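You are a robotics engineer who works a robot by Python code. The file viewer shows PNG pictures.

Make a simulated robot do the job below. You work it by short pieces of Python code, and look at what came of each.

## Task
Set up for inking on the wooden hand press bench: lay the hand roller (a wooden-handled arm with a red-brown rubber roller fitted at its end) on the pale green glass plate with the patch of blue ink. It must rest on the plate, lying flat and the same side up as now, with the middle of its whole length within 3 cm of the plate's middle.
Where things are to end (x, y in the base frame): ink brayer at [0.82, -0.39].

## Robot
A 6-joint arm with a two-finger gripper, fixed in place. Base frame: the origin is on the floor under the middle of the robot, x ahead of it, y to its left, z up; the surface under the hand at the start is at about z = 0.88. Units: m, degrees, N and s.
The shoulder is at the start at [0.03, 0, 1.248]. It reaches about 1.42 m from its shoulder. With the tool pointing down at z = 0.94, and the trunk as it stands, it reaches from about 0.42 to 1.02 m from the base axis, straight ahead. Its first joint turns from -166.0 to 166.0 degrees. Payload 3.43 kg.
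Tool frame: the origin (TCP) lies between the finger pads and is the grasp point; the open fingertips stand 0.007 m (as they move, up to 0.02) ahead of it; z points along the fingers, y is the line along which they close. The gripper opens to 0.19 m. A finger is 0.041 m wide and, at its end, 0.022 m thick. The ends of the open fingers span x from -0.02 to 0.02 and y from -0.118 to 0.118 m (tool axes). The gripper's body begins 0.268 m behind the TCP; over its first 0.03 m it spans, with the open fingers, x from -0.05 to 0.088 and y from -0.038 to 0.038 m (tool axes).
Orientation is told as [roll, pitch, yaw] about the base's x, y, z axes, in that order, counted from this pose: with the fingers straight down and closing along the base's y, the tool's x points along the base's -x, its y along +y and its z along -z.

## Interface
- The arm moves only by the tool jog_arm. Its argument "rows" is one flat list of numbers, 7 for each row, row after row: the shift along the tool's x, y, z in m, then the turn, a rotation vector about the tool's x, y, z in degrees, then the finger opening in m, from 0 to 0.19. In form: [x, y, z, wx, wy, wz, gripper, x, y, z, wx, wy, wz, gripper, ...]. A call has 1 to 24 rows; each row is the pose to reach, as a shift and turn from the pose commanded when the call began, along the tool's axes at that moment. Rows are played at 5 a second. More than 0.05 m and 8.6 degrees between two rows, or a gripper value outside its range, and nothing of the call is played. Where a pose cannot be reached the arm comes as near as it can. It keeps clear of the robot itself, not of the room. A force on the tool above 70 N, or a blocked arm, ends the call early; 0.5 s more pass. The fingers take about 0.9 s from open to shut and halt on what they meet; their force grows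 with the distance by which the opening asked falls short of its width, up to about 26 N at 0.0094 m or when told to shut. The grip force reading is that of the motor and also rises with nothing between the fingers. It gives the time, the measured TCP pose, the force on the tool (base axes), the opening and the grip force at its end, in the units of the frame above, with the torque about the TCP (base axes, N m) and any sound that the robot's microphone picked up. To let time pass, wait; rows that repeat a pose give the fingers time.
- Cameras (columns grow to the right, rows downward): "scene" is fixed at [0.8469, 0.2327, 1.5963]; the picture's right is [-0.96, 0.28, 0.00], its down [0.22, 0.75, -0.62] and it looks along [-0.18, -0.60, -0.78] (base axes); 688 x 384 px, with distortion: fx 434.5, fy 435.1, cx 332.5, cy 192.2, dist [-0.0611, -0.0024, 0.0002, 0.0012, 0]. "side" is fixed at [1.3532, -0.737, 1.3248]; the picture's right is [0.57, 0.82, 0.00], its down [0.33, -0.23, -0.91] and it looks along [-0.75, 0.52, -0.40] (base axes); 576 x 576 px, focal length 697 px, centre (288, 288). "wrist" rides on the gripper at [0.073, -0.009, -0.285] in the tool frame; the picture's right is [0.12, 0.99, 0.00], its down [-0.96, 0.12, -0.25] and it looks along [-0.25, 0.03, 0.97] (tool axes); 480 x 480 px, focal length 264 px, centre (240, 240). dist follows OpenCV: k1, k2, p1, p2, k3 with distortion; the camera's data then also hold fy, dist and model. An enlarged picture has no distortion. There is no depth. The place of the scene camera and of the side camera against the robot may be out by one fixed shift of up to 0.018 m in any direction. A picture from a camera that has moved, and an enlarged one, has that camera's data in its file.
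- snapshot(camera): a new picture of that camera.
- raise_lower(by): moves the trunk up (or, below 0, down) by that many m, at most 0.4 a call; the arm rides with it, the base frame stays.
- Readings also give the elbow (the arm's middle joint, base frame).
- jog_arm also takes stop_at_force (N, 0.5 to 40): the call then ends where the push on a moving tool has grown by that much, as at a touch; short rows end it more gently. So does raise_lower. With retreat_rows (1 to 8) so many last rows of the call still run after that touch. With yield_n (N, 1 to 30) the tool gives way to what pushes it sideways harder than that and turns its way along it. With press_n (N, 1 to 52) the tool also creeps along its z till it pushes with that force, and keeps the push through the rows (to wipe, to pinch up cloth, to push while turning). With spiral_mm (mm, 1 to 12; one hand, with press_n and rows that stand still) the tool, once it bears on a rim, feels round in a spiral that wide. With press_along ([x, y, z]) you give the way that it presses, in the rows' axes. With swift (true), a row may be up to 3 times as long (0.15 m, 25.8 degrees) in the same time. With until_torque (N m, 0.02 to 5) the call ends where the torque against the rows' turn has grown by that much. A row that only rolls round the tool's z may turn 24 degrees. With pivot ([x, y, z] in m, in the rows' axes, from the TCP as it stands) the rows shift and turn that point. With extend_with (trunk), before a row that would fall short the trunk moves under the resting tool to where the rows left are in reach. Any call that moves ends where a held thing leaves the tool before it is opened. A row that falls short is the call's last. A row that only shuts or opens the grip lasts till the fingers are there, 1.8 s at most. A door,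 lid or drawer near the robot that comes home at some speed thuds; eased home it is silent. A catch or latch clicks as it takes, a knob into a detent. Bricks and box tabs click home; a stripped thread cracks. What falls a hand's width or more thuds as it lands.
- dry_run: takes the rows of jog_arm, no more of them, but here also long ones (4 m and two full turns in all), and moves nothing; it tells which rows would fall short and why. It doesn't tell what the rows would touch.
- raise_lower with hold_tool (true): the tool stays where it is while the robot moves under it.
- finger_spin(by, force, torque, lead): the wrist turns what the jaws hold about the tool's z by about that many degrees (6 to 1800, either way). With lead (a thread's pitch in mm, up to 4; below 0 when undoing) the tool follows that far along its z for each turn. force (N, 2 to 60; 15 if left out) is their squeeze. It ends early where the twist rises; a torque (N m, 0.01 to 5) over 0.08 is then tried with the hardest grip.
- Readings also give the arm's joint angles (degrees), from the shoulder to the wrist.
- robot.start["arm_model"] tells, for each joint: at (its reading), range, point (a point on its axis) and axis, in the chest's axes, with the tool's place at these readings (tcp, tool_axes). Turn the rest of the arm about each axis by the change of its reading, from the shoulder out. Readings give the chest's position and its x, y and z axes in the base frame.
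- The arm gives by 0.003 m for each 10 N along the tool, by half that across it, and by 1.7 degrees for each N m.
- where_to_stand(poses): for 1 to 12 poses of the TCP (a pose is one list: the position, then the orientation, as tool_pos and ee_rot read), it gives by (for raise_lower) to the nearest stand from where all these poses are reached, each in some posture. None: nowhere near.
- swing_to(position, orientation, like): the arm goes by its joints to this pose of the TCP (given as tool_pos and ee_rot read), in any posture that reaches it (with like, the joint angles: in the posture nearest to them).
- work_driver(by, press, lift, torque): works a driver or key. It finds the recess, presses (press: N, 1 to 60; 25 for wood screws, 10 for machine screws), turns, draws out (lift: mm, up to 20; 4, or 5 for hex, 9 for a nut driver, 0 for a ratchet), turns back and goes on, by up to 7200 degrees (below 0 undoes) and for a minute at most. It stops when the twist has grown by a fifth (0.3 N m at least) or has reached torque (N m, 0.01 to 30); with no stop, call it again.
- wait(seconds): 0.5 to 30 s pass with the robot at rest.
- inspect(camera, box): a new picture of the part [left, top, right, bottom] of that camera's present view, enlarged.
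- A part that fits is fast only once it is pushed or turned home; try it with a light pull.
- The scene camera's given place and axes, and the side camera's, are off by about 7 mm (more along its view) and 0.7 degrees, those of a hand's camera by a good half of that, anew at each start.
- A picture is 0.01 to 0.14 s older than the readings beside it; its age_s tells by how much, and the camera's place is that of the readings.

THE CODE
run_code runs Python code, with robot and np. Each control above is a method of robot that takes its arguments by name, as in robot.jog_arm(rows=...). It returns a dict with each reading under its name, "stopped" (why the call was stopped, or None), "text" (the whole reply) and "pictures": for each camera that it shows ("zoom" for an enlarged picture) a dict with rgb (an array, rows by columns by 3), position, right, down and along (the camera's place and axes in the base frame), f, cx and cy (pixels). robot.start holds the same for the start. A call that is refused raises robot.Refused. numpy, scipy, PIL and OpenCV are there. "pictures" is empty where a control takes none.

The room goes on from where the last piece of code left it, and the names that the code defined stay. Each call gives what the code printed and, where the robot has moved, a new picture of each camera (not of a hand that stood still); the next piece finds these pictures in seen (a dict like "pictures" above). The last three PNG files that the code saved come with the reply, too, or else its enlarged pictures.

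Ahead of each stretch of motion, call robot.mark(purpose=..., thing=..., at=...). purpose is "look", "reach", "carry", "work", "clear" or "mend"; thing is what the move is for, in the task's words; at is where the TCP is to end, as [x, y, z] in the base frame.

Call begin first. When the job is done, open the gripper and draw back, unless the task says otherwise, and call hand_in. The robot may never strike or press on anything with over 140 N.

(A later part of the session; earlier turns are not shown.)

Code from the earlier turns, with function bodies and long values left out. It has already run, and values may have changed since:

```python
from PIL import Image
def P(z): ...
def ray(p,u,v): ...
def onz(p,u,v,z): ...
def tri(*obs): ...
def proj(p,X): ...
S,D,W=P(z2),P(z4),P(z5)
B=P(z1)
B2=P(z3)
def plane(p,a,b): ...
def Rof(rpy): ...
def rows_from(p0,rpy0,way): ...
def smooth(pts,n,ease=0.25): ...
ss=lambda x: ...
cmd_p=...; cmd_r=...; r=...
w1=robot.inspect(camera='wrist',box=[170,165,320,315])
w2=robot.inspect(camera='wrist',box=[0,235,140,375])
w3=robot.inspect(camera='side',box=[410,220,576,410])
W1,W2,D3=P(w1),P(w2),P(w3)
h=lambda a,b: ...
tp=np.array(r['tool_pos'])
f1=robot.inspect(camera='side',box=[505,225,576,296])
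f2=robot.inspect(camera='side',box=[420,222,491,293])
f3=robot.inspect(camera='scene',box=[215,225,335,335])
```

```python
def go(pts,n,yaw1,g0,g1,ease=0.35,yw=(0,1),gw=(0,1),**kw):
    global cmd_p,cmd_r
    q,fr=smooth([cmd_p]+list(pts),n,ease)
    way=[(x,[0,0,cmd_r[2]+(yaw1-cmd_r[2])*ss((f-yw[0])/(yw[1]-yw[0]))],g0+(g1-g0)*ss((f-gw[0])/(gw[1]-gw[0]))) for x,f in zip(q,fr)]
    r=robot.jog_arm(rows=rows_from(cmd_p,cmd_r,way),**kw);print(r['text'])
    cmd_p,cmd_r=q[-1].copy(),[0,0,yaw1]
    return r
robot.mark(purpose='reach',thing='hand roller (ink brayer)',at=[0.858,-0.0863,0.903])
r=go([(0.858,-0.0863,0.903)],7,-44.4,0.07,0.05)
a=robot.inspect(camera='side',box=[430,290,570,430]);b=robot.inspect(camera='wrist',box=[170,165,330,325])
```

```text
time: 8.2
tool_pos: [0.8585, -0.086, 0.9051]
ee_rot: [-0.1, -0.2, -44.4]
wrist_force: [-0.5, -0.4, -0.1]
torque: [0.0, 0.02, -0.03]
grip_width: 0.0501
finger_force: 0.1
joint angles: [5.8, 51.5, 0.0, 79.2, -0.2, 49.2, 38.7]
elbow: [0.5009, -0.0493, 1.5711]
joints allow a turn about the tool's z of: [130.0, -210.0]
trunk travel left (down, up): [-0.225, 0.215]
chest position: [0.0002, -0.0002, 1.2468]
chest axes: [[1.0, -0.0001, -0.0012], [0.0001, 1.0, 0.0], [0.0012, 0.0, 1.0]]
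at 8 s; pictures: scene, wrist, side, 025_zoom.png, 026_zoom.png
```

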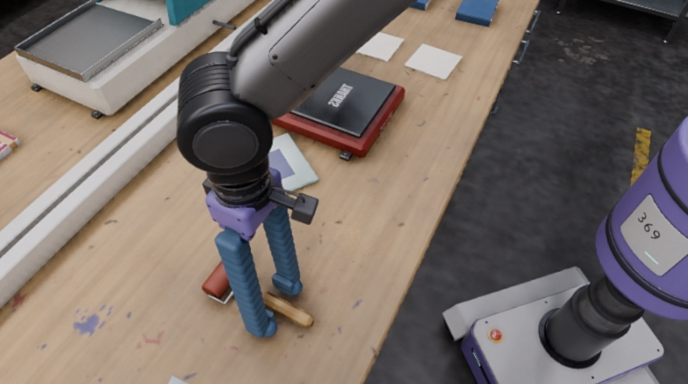

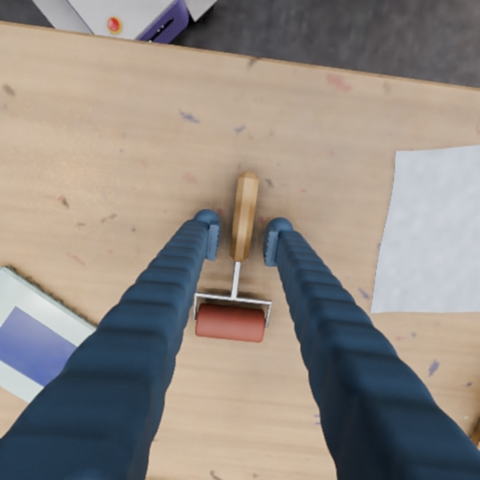

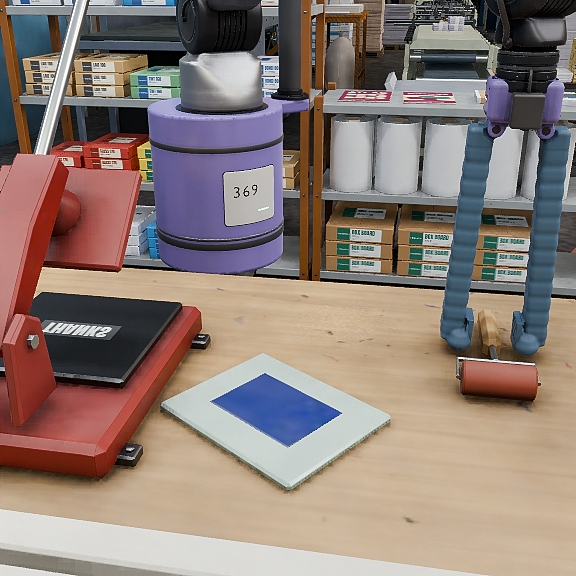

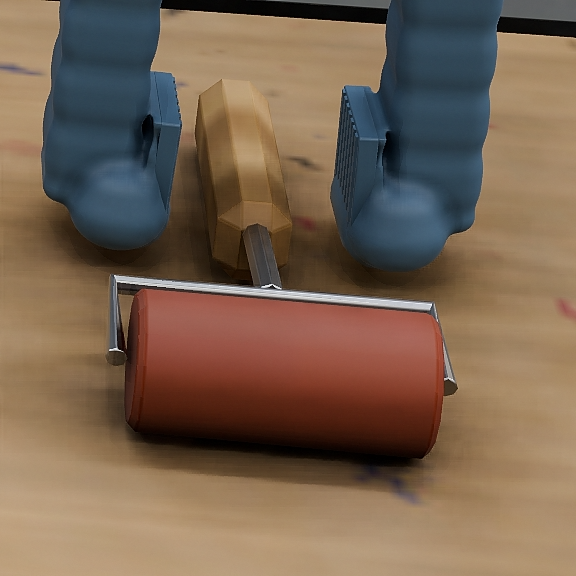

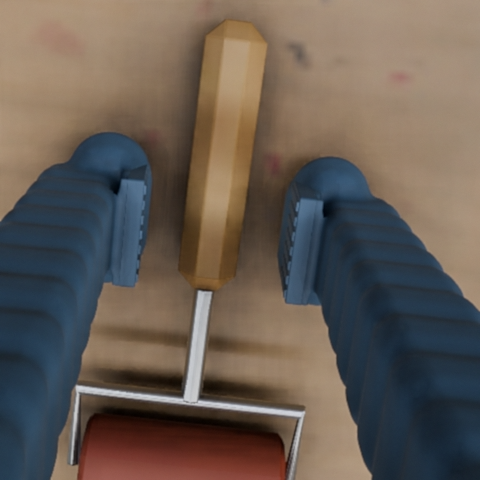

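```python
tgt=cmd_p+np.array([0,0,-0.002])
way=[(tgt,cmd_r,0.035),(tgt,cmd_r,0.022),(tgt,cmd_r,0.0)]
r=robot.jog_arm(rows=rows_from(cmd_p,cmd_r,way));print(r['text']);cmd_p=tgt
grasp_meas=np.array(r['tool_pos'])
a=robot.inspect(camera='side',box=[430,290,570,430]);b=robot.inspect(camera='wrist',box=[150,165,330,345]);g_w=P(b)
```

```text
time: 8.8
tool_pos: [0.8566, -0.0862, 0.9035]
ee_rot: [0.1, -0.1, -44.5]
wrist_force: [-0.3, -0.7, 2.2]
mean force: [-0.3, -0.57, 1.57]
torque: [-0.08, 0.03, -0.1]
grip_width: 0.0216
finger_force: 25.8
joint angles: [5.9, 51.6, 0.0, 79.3, 0.0, 49.0, 38.6]
elbow: [0.5002, -0.0468, 1.5671]
joints allow a turn about the tool's z of: [130.0, -210.0]
trunk travel left (down, up): [-0.225, 0.215]
chest position: [-0.0001, -0.0003, 1.2468]
chest axes: [[1.0, -0.0001, -0.0009], [0.0001, 1.0, 0.0001], [0.0009, -0.0001, 1.0]]
at 9 s; pictures: scene, wrist, side, 029_zoom.png, 030_zoom.png
```

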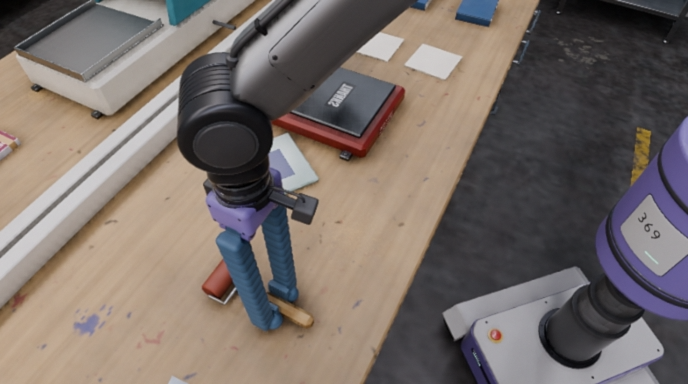

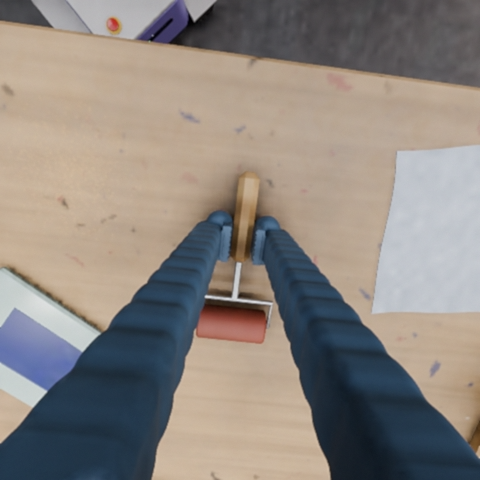

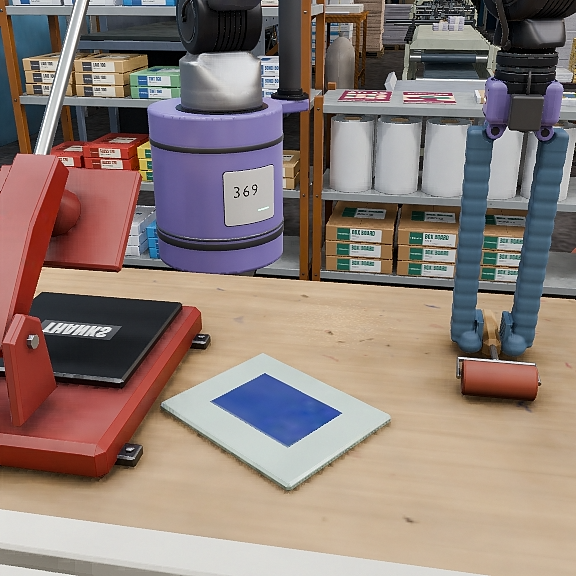

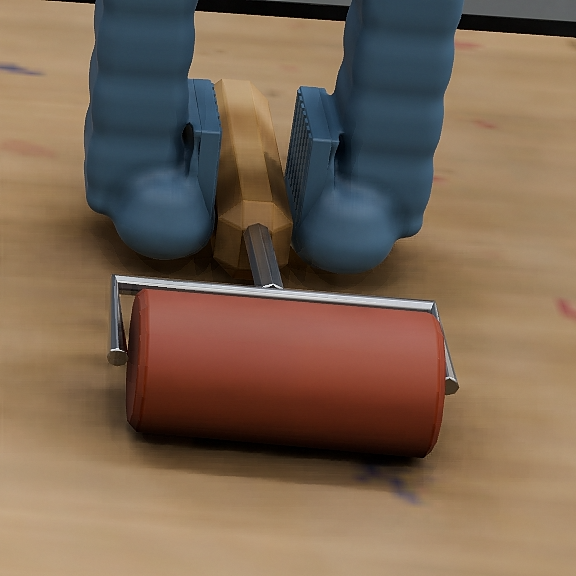

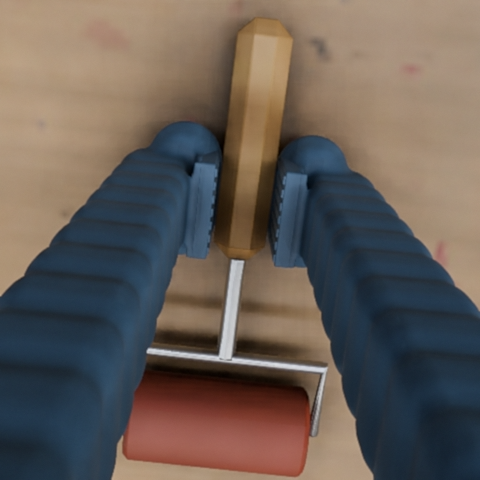

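```python
ax=np.array([np.cos(np.radians(11.5)),np.sin(np.radians(11.5)),0])
plate=np.array([0.821,-0.389,0])
place=plate+ax*(0.005-0.027)+np.array([0,0,0.911])
print(place)
robot.mark(purpose='carry',thing='hand roller (ink brayer)',at=[float(x) for x in place])
r=go([(0.8575,-0.089,0.93),(0.854,-0.107,0.962)],6,-42,0,0,yw=(0.4,1))
a=robot.inspect(camera='side',box=[410,240,570,400]);b=robot.inspect(camera='wrist',box=[150,165,330,345])
```

```text
[ 0.7994 -0.3934  0.911 ]
time: 10.5
tool_pos: [0.8543, -0.1085, 0.9635]
ee_rot: [-0.3, 0.3, -42.0]
wrist_force: [-0.3, -0.1, -0.4]
torque: [0.07, 0.11, 0.0]
grip_width: 0.0216
finger_force: 25.5
joint angles: [7.4, 48.3, 0.0, 77.2, -0.2, 54.8, 34.8]
elbow: [0.4803, -0.0573, 1.5951]
joints allow a turn about the tool's z of: [130.0, -200.0]
trunk travel left (down, up): [-0.225, 0.215]
chest position: [0.0002, -0.0001, 1.2468]
chest axes: [[1.0, 0.0, -0.0012], [0.0, 1.0, -0.0001], [0.0012, 0.0001, 1.0]]
at 10 s; pictures: scene, wrist, side, 033_zoom.png, 034_zoom.png
```

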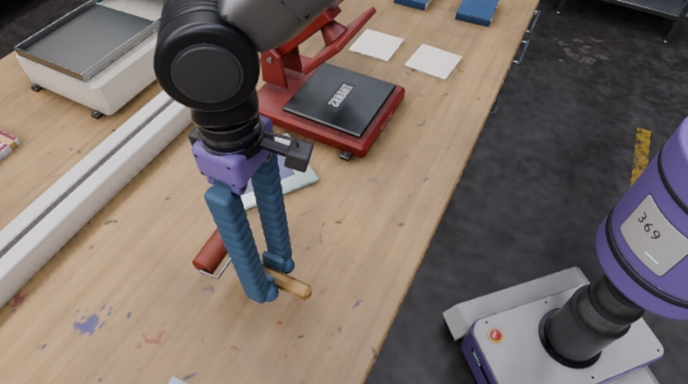

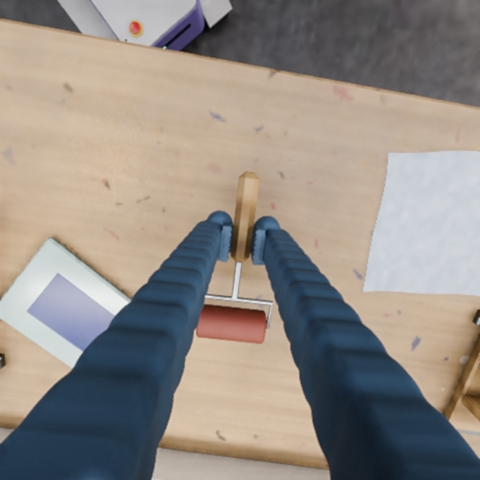

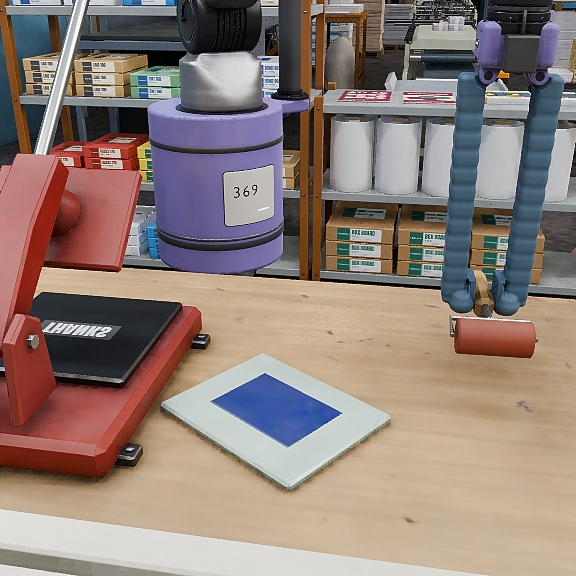

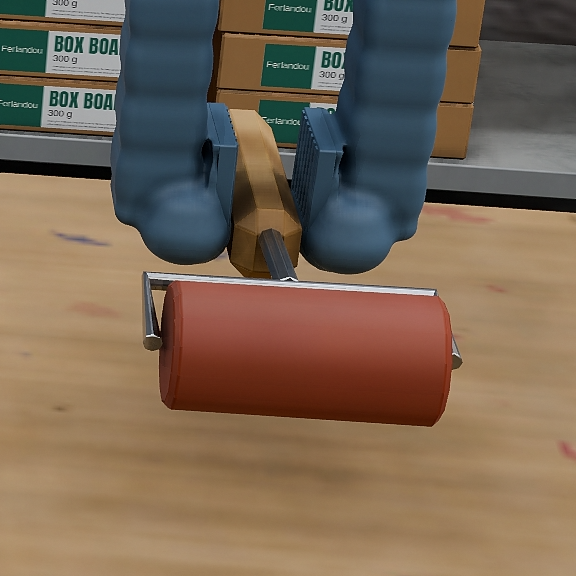

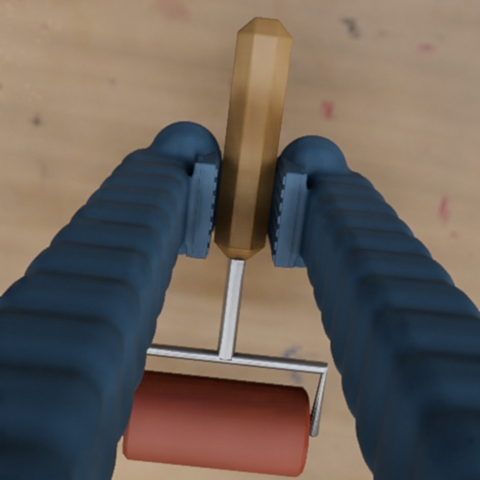

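```python
r=go([(0.835,-0.23,0.975),(0.808,-0.355,0.96),(place[0],place[1],0.926)],15,11.5,0,0,ease=0.3,yw=(0,0.92))
a=robot.inspect(camera='side',box=[150,280,410,520]);b=robot.inspect(camera='wrist',box=[130,140,350,360]);c=robot.inspect(camera='scene',box=[190,120,340,230])
```

```text
time: 14.0
tool_pos: [0.7982, -0.3916, 0.9278]
ee_rot: [-0.4, 0.1, 11.3]
wrist_force: [0.3, -0.2, -1.6]
torque: [0.0, 0.09, -0.01]
grip_width: 0.0216
finger_force: 26.1
joint angles: [26.9, 53.0, 0.0, 72.0, -0.4, 54.8, -38.0]
elbow: [0.46, -0.218, 1.5547]
joints allow a turn about the tool's z of: [210.0, -130.0]
trunk travel left (down, up): [-0.225, 0.215]
chest position: [-0.0, -0.0002, 1.2468]
chest axes: [[1.0, 0.0, -0.0011], [0.0, 1.0, 0.0], [0.0011, 0.0, 1.0]]
at 14 s; pictures: scene, wrist, side, 037_zoom.png, 038_zoom.png, 039_zoom.png
```

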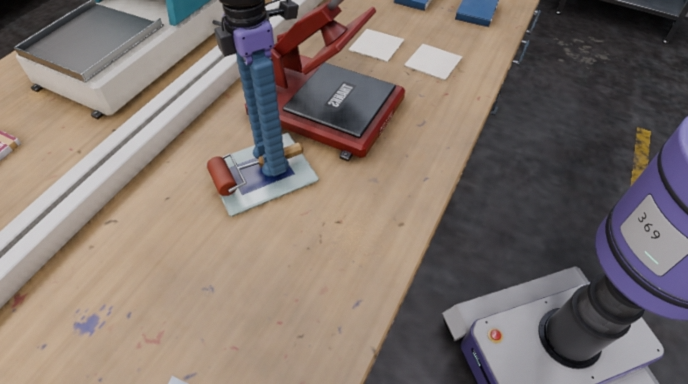

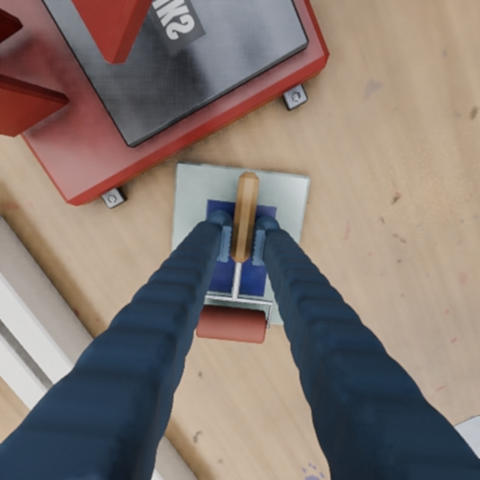

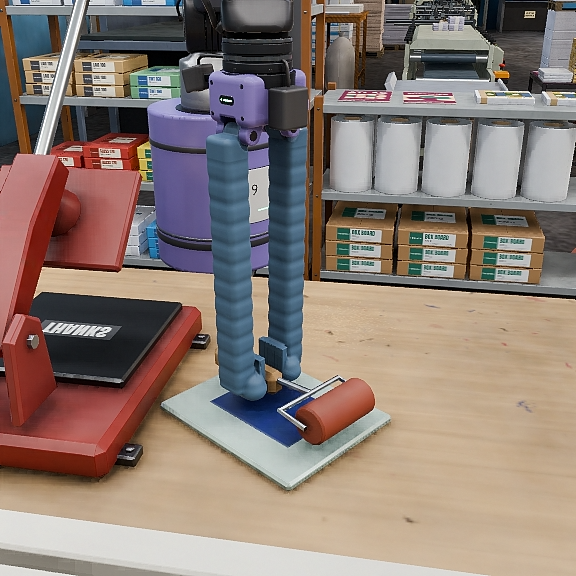

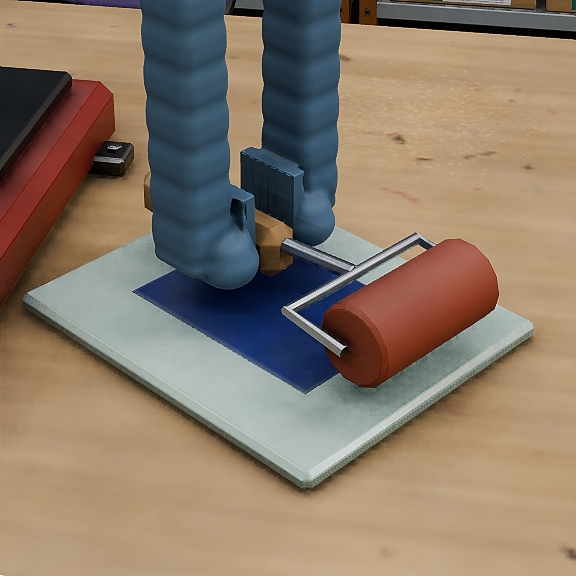

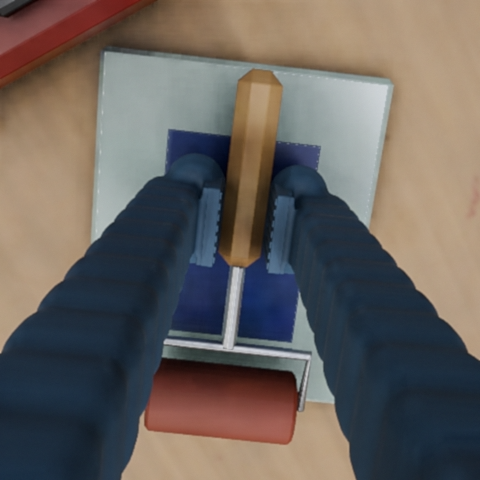

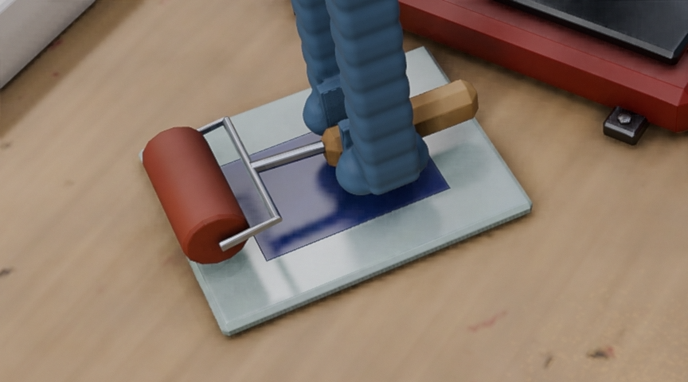

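```python
Wb=P(b);ay=np.array([-ax[1],ax[0],0])
pc=[onz(Wb,*k,0.889) for k in((103,50),(392,81),(334,403))]
ik=[onz(Wb,*k,0.8895) for k in((168,129),(320,146),(293,341))]
print(pc,ik,'ink centre',(ik[0]+ik[2])/2)
c0=(ik[0]+ik[2])/2
dz=r['tool_pos'][2]-0.9035
for n,k,zz in(('hend',(260,69),0.896),('hcontact',(259,82),0.894),('front',(237,266),0.9),('axleR',(301,408),0.899),('tip',(218,438),0.899)):
    X=onz(Wb,*k,zz+dz);print(n,X,(X-c0)@ax,(X-c0)@ay)
for X in pc:print((X-c0)@ax,(X-c0)@ay)
print(np.degrees(np.arctan2(*(ik[2]-ik[1])[1::-1])))
```

```text
[array([ 0.74 , -0.49 ,  0.889]), array([ 0.7066, -0.336 ,  0.889 ]), array([ 0.9011, -0.2972,  0.889 ])] [array([ 0.7696, -0.4446,  0.8895]), array([ 0.7521, -0.3611,  0.8895]), array([ 0.8689, -0.3359,  0.8895])] ink centre [ 0.8193 -0.3902  0.8895]
hend [ 0.7235 -0.407   0.9203] -0.09722451927268874 0.0026535931589142516
hcontact [ 0.7295 -0.4054  0.9183] -0.09098626957512301 0.002987997654828037
front [ 0.8224 -0.3865  0.9243] 0.0038267539187144825 0.0030136069073603664
axleR [ 0.8915 -0.326   0.9233] 0.08359912954955824 0.048509500223032125
tip [ 0.9247 -0.3646  0.9233] 0.1084375852368489 0.004131024420494186
-0.09755161024610055 -0.08195243391504912
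-0.09956573926730056 0.07563418445379988
0.09872485537138345 0.07489167535482237
12.191888681560789
at 14 s; pictures: none, as the robot has not moved
```

```python
xy=cmd_p+0.003*ax-0.002*ay
way=[((xy[0],xy[1],z) if i else ((xy[0]+cmd_p[0])/2,(xy[1]+cmd_p[1])/2,z),cmd_r,0) for i,z in enumerate((0.9215,0.917,0.9135,0.911,0.909,0.9075,0.906))]
r=robot.jog_arm(rows=rows_from(cmd_p,cmd_r,way),stop_at_force=2.5);print(r['text'])
a=robot.inspect(camera='side',box=[150,280,410,520]);c=robot.inspect(camera='scene',box=[190,120,340,230])
```

```text
time: 15.5
tool_pos: [0.8011, -0.3946, 0.9136]
ee_rot: [-0.1, 0.0, 11.4]
wrist_force: [-0.6, 0.7, 1.1]
torque: [0.0, -0.06, 0.03]
grip_width: 0.0216
finger_force: 25.6
joint angles: [27.2, 54.2, 0.0, 71.5, 0.0, 54.1, -38.5]
elbow: [0.4657, -0.2222, 1.5451]
joints allow a turn about the tool's z of: [210.0, -130.0]
trunk travel left (down, up): [-0.225, 0.215]
chest position: [-0.0, -0.0002, 1.2468]
chest axes: [[1.0, 0.0, -0.0011], [0.0, 1.0, 0.0001], [0.0011, -0.0001, 1.0]]
stopped in row 5: the force on the tool changed by as much as was asked; the commanded pose now lies on the row's line, as far along as the tool got
at 16 s; pictures: scene, wrist, side, 042_zoom.png, 043_zoom.png
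```

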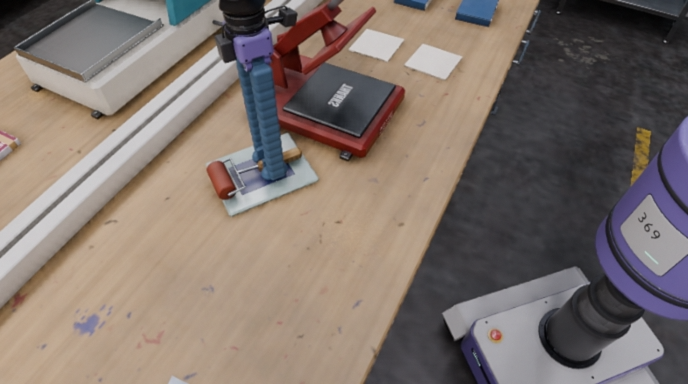

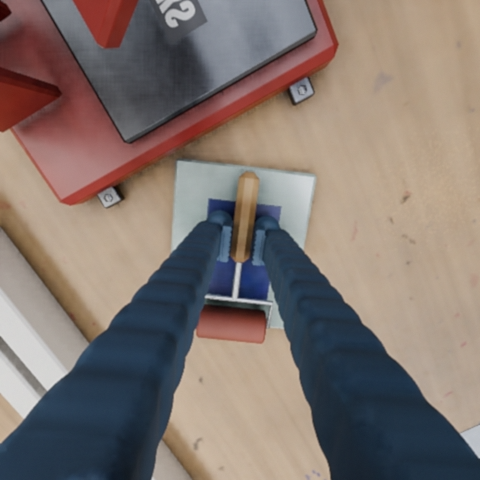

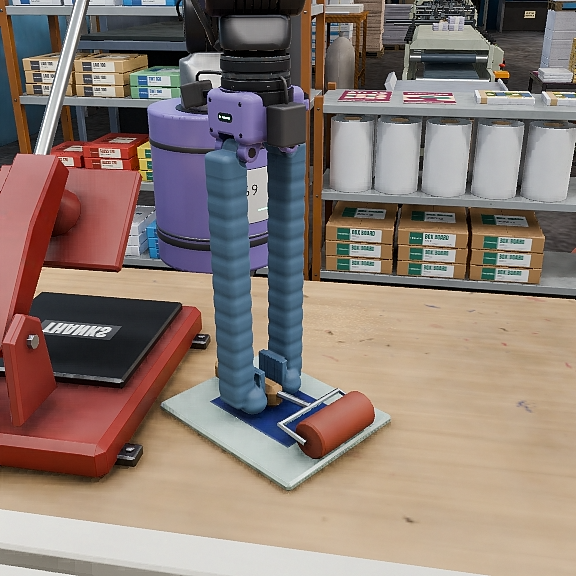

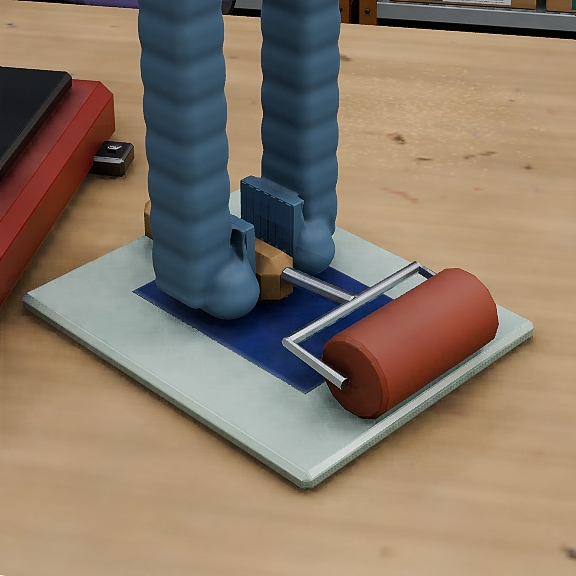

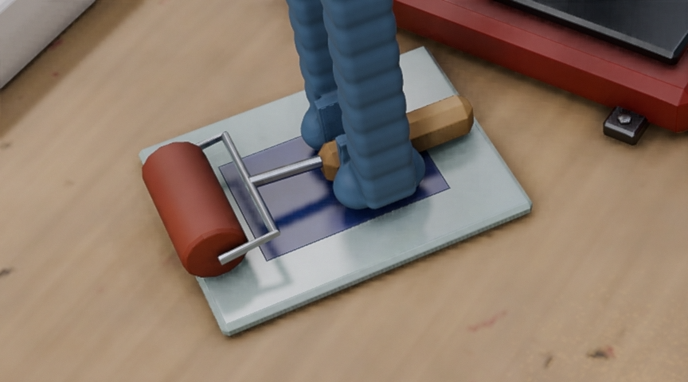

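```python
here=np.array(r['tool_pos'])
robot.mark(purpose='clear',thing='hand roller (ink brayer)',at=[float(here[0]),float(here[1]),float(here[2]+0.14)])
rows=[]
for dz_,g in((0,0.026),(0,0.04),(0,0.055),(0.006,0.065),(0.025,0.075),(0.055,0.085),(0.09,0.09),(0.12,0.09),(0.136,0.09),(0.14,0.09)):
    rows+=[0,0,-dz_,0,0,0,g]
r=robot.jog_arm(rows=rows);print(r['text'])
a=robot.inspect(camera='side',box=[150,280,410,520]);b=robot.inspect(camera='wrist',box=[160,150,320,310]);c=robot.inspect(camera='scene',box=[190,120,340,230])
```

```text
time: 18.4
tool_pos: [0.8039, -0.3943, 1.0524]
ee_rot: [-0.1, 0.1, 11.4]
wrist_force: [-0.8, -0.3, 0.3]
torque: [-0.01, -0.01, 0.0]
grip_width: 0.0907
finger_force: 0.1
joint angles: [27.0, 48.0, 0.0, 65.0, -0.1, 66.9, -38.3]
elbow: [0.4358, -0.2081, 1.5977]
joints allow a turn about the tool's z of: [210.0, -130.0]
trunk travel left (down, up): [-0.225, 0.215]
chest position: [-0.0001, -0.0002, 1.2468]
chest axes: [[1.0, 0.0, -0.0009], [0.0, 1.0, 0.0], [0.0009, 0.0, 1.0]]
at 18 s; pictures: scene, wrist, side, 046_zoom.png, 047_zoom.png, 048_zoom.png
```

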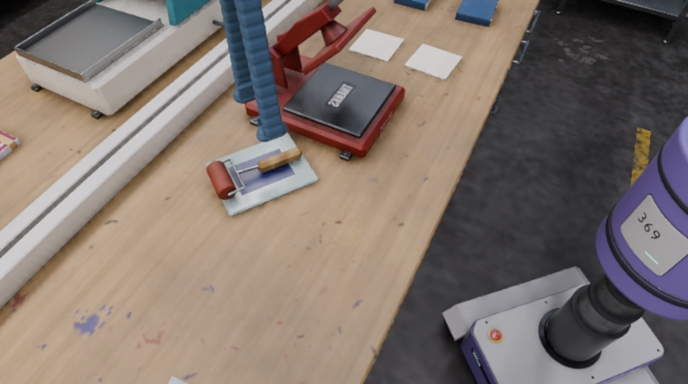

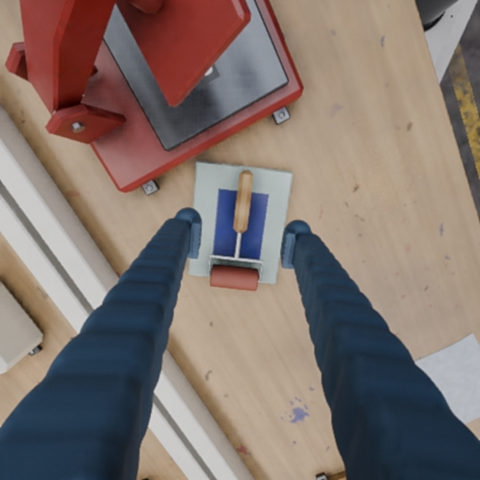

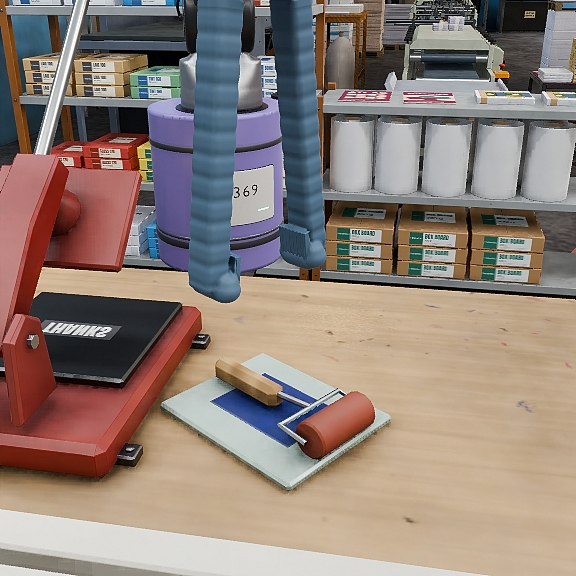

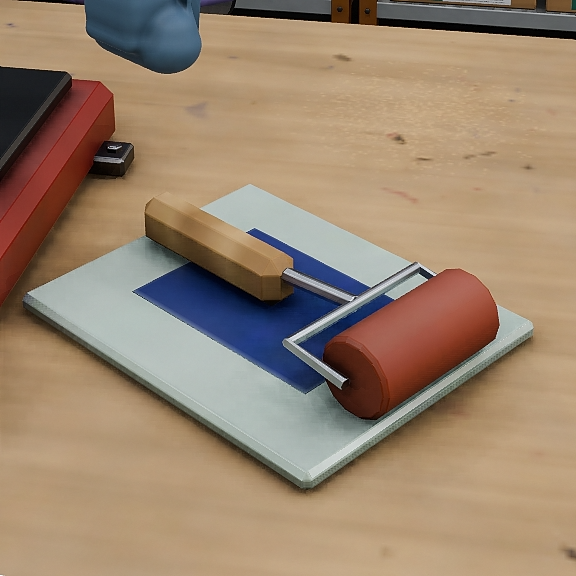

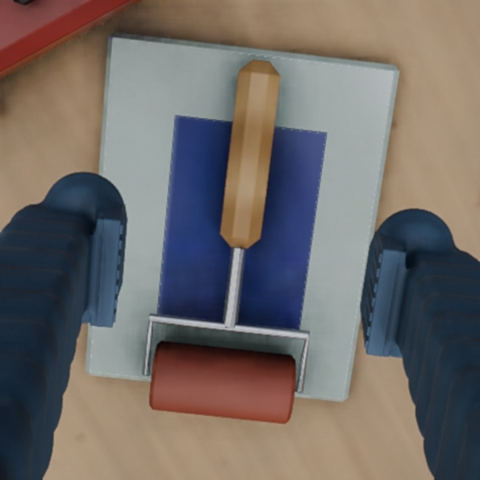

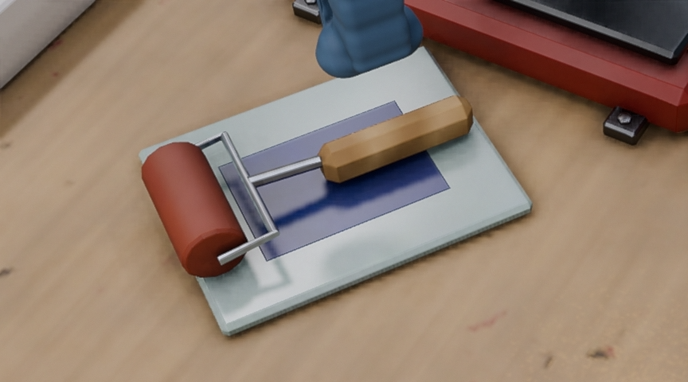

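```python
Wb=P(b)
pc=np.array([onz(Wb,*k,0.889) for k in((110,37),(398,68),(347,401),(87,374))]);pm=pc.mean(0)
e=onz(Wb,260,60,0.905);t=onz(Wb,221,419,0.908);m=(e+t)/2
print('plate',pm,'brayer middle',m,'off',np.linalg.norm((m-pm)[:2]),'to target',np.linalg.norm(m[:2]-[0.82,-0.39]),'len',np.linalg.norm(e-t))
print('axle along',(onz(Wb,299,390,0.908)-pm)@ax,'handle end',(e-pm)@ax)
import time;time.sleep(1)
a2=robot.inspect(camera='side',box=[150,280,410,520])
print(np.abs(P(a2)['rgb'].astype(int)-P(a)['rgb']).mean())
```

```text
plate [ 0.8202 -0.3924  0.889 ] brayer middle [ 0.827  -0.3875  0.9065] off 0.00836702733229494 to target 0.007423694412410791 len 0.20527484472593416
axle along 0.08673787386024205 handle end -0.09500863413744776
0.8321950151105967
at 18 s; pictures: 050_zoom.png
```

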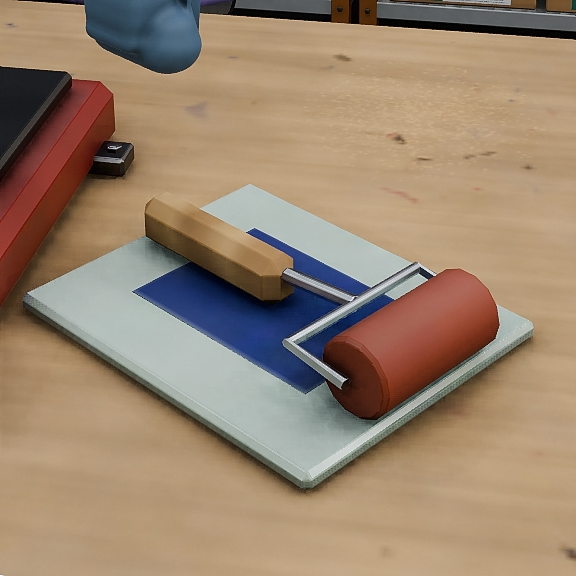

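Request:
hand_in()

```text
Handed in.
```

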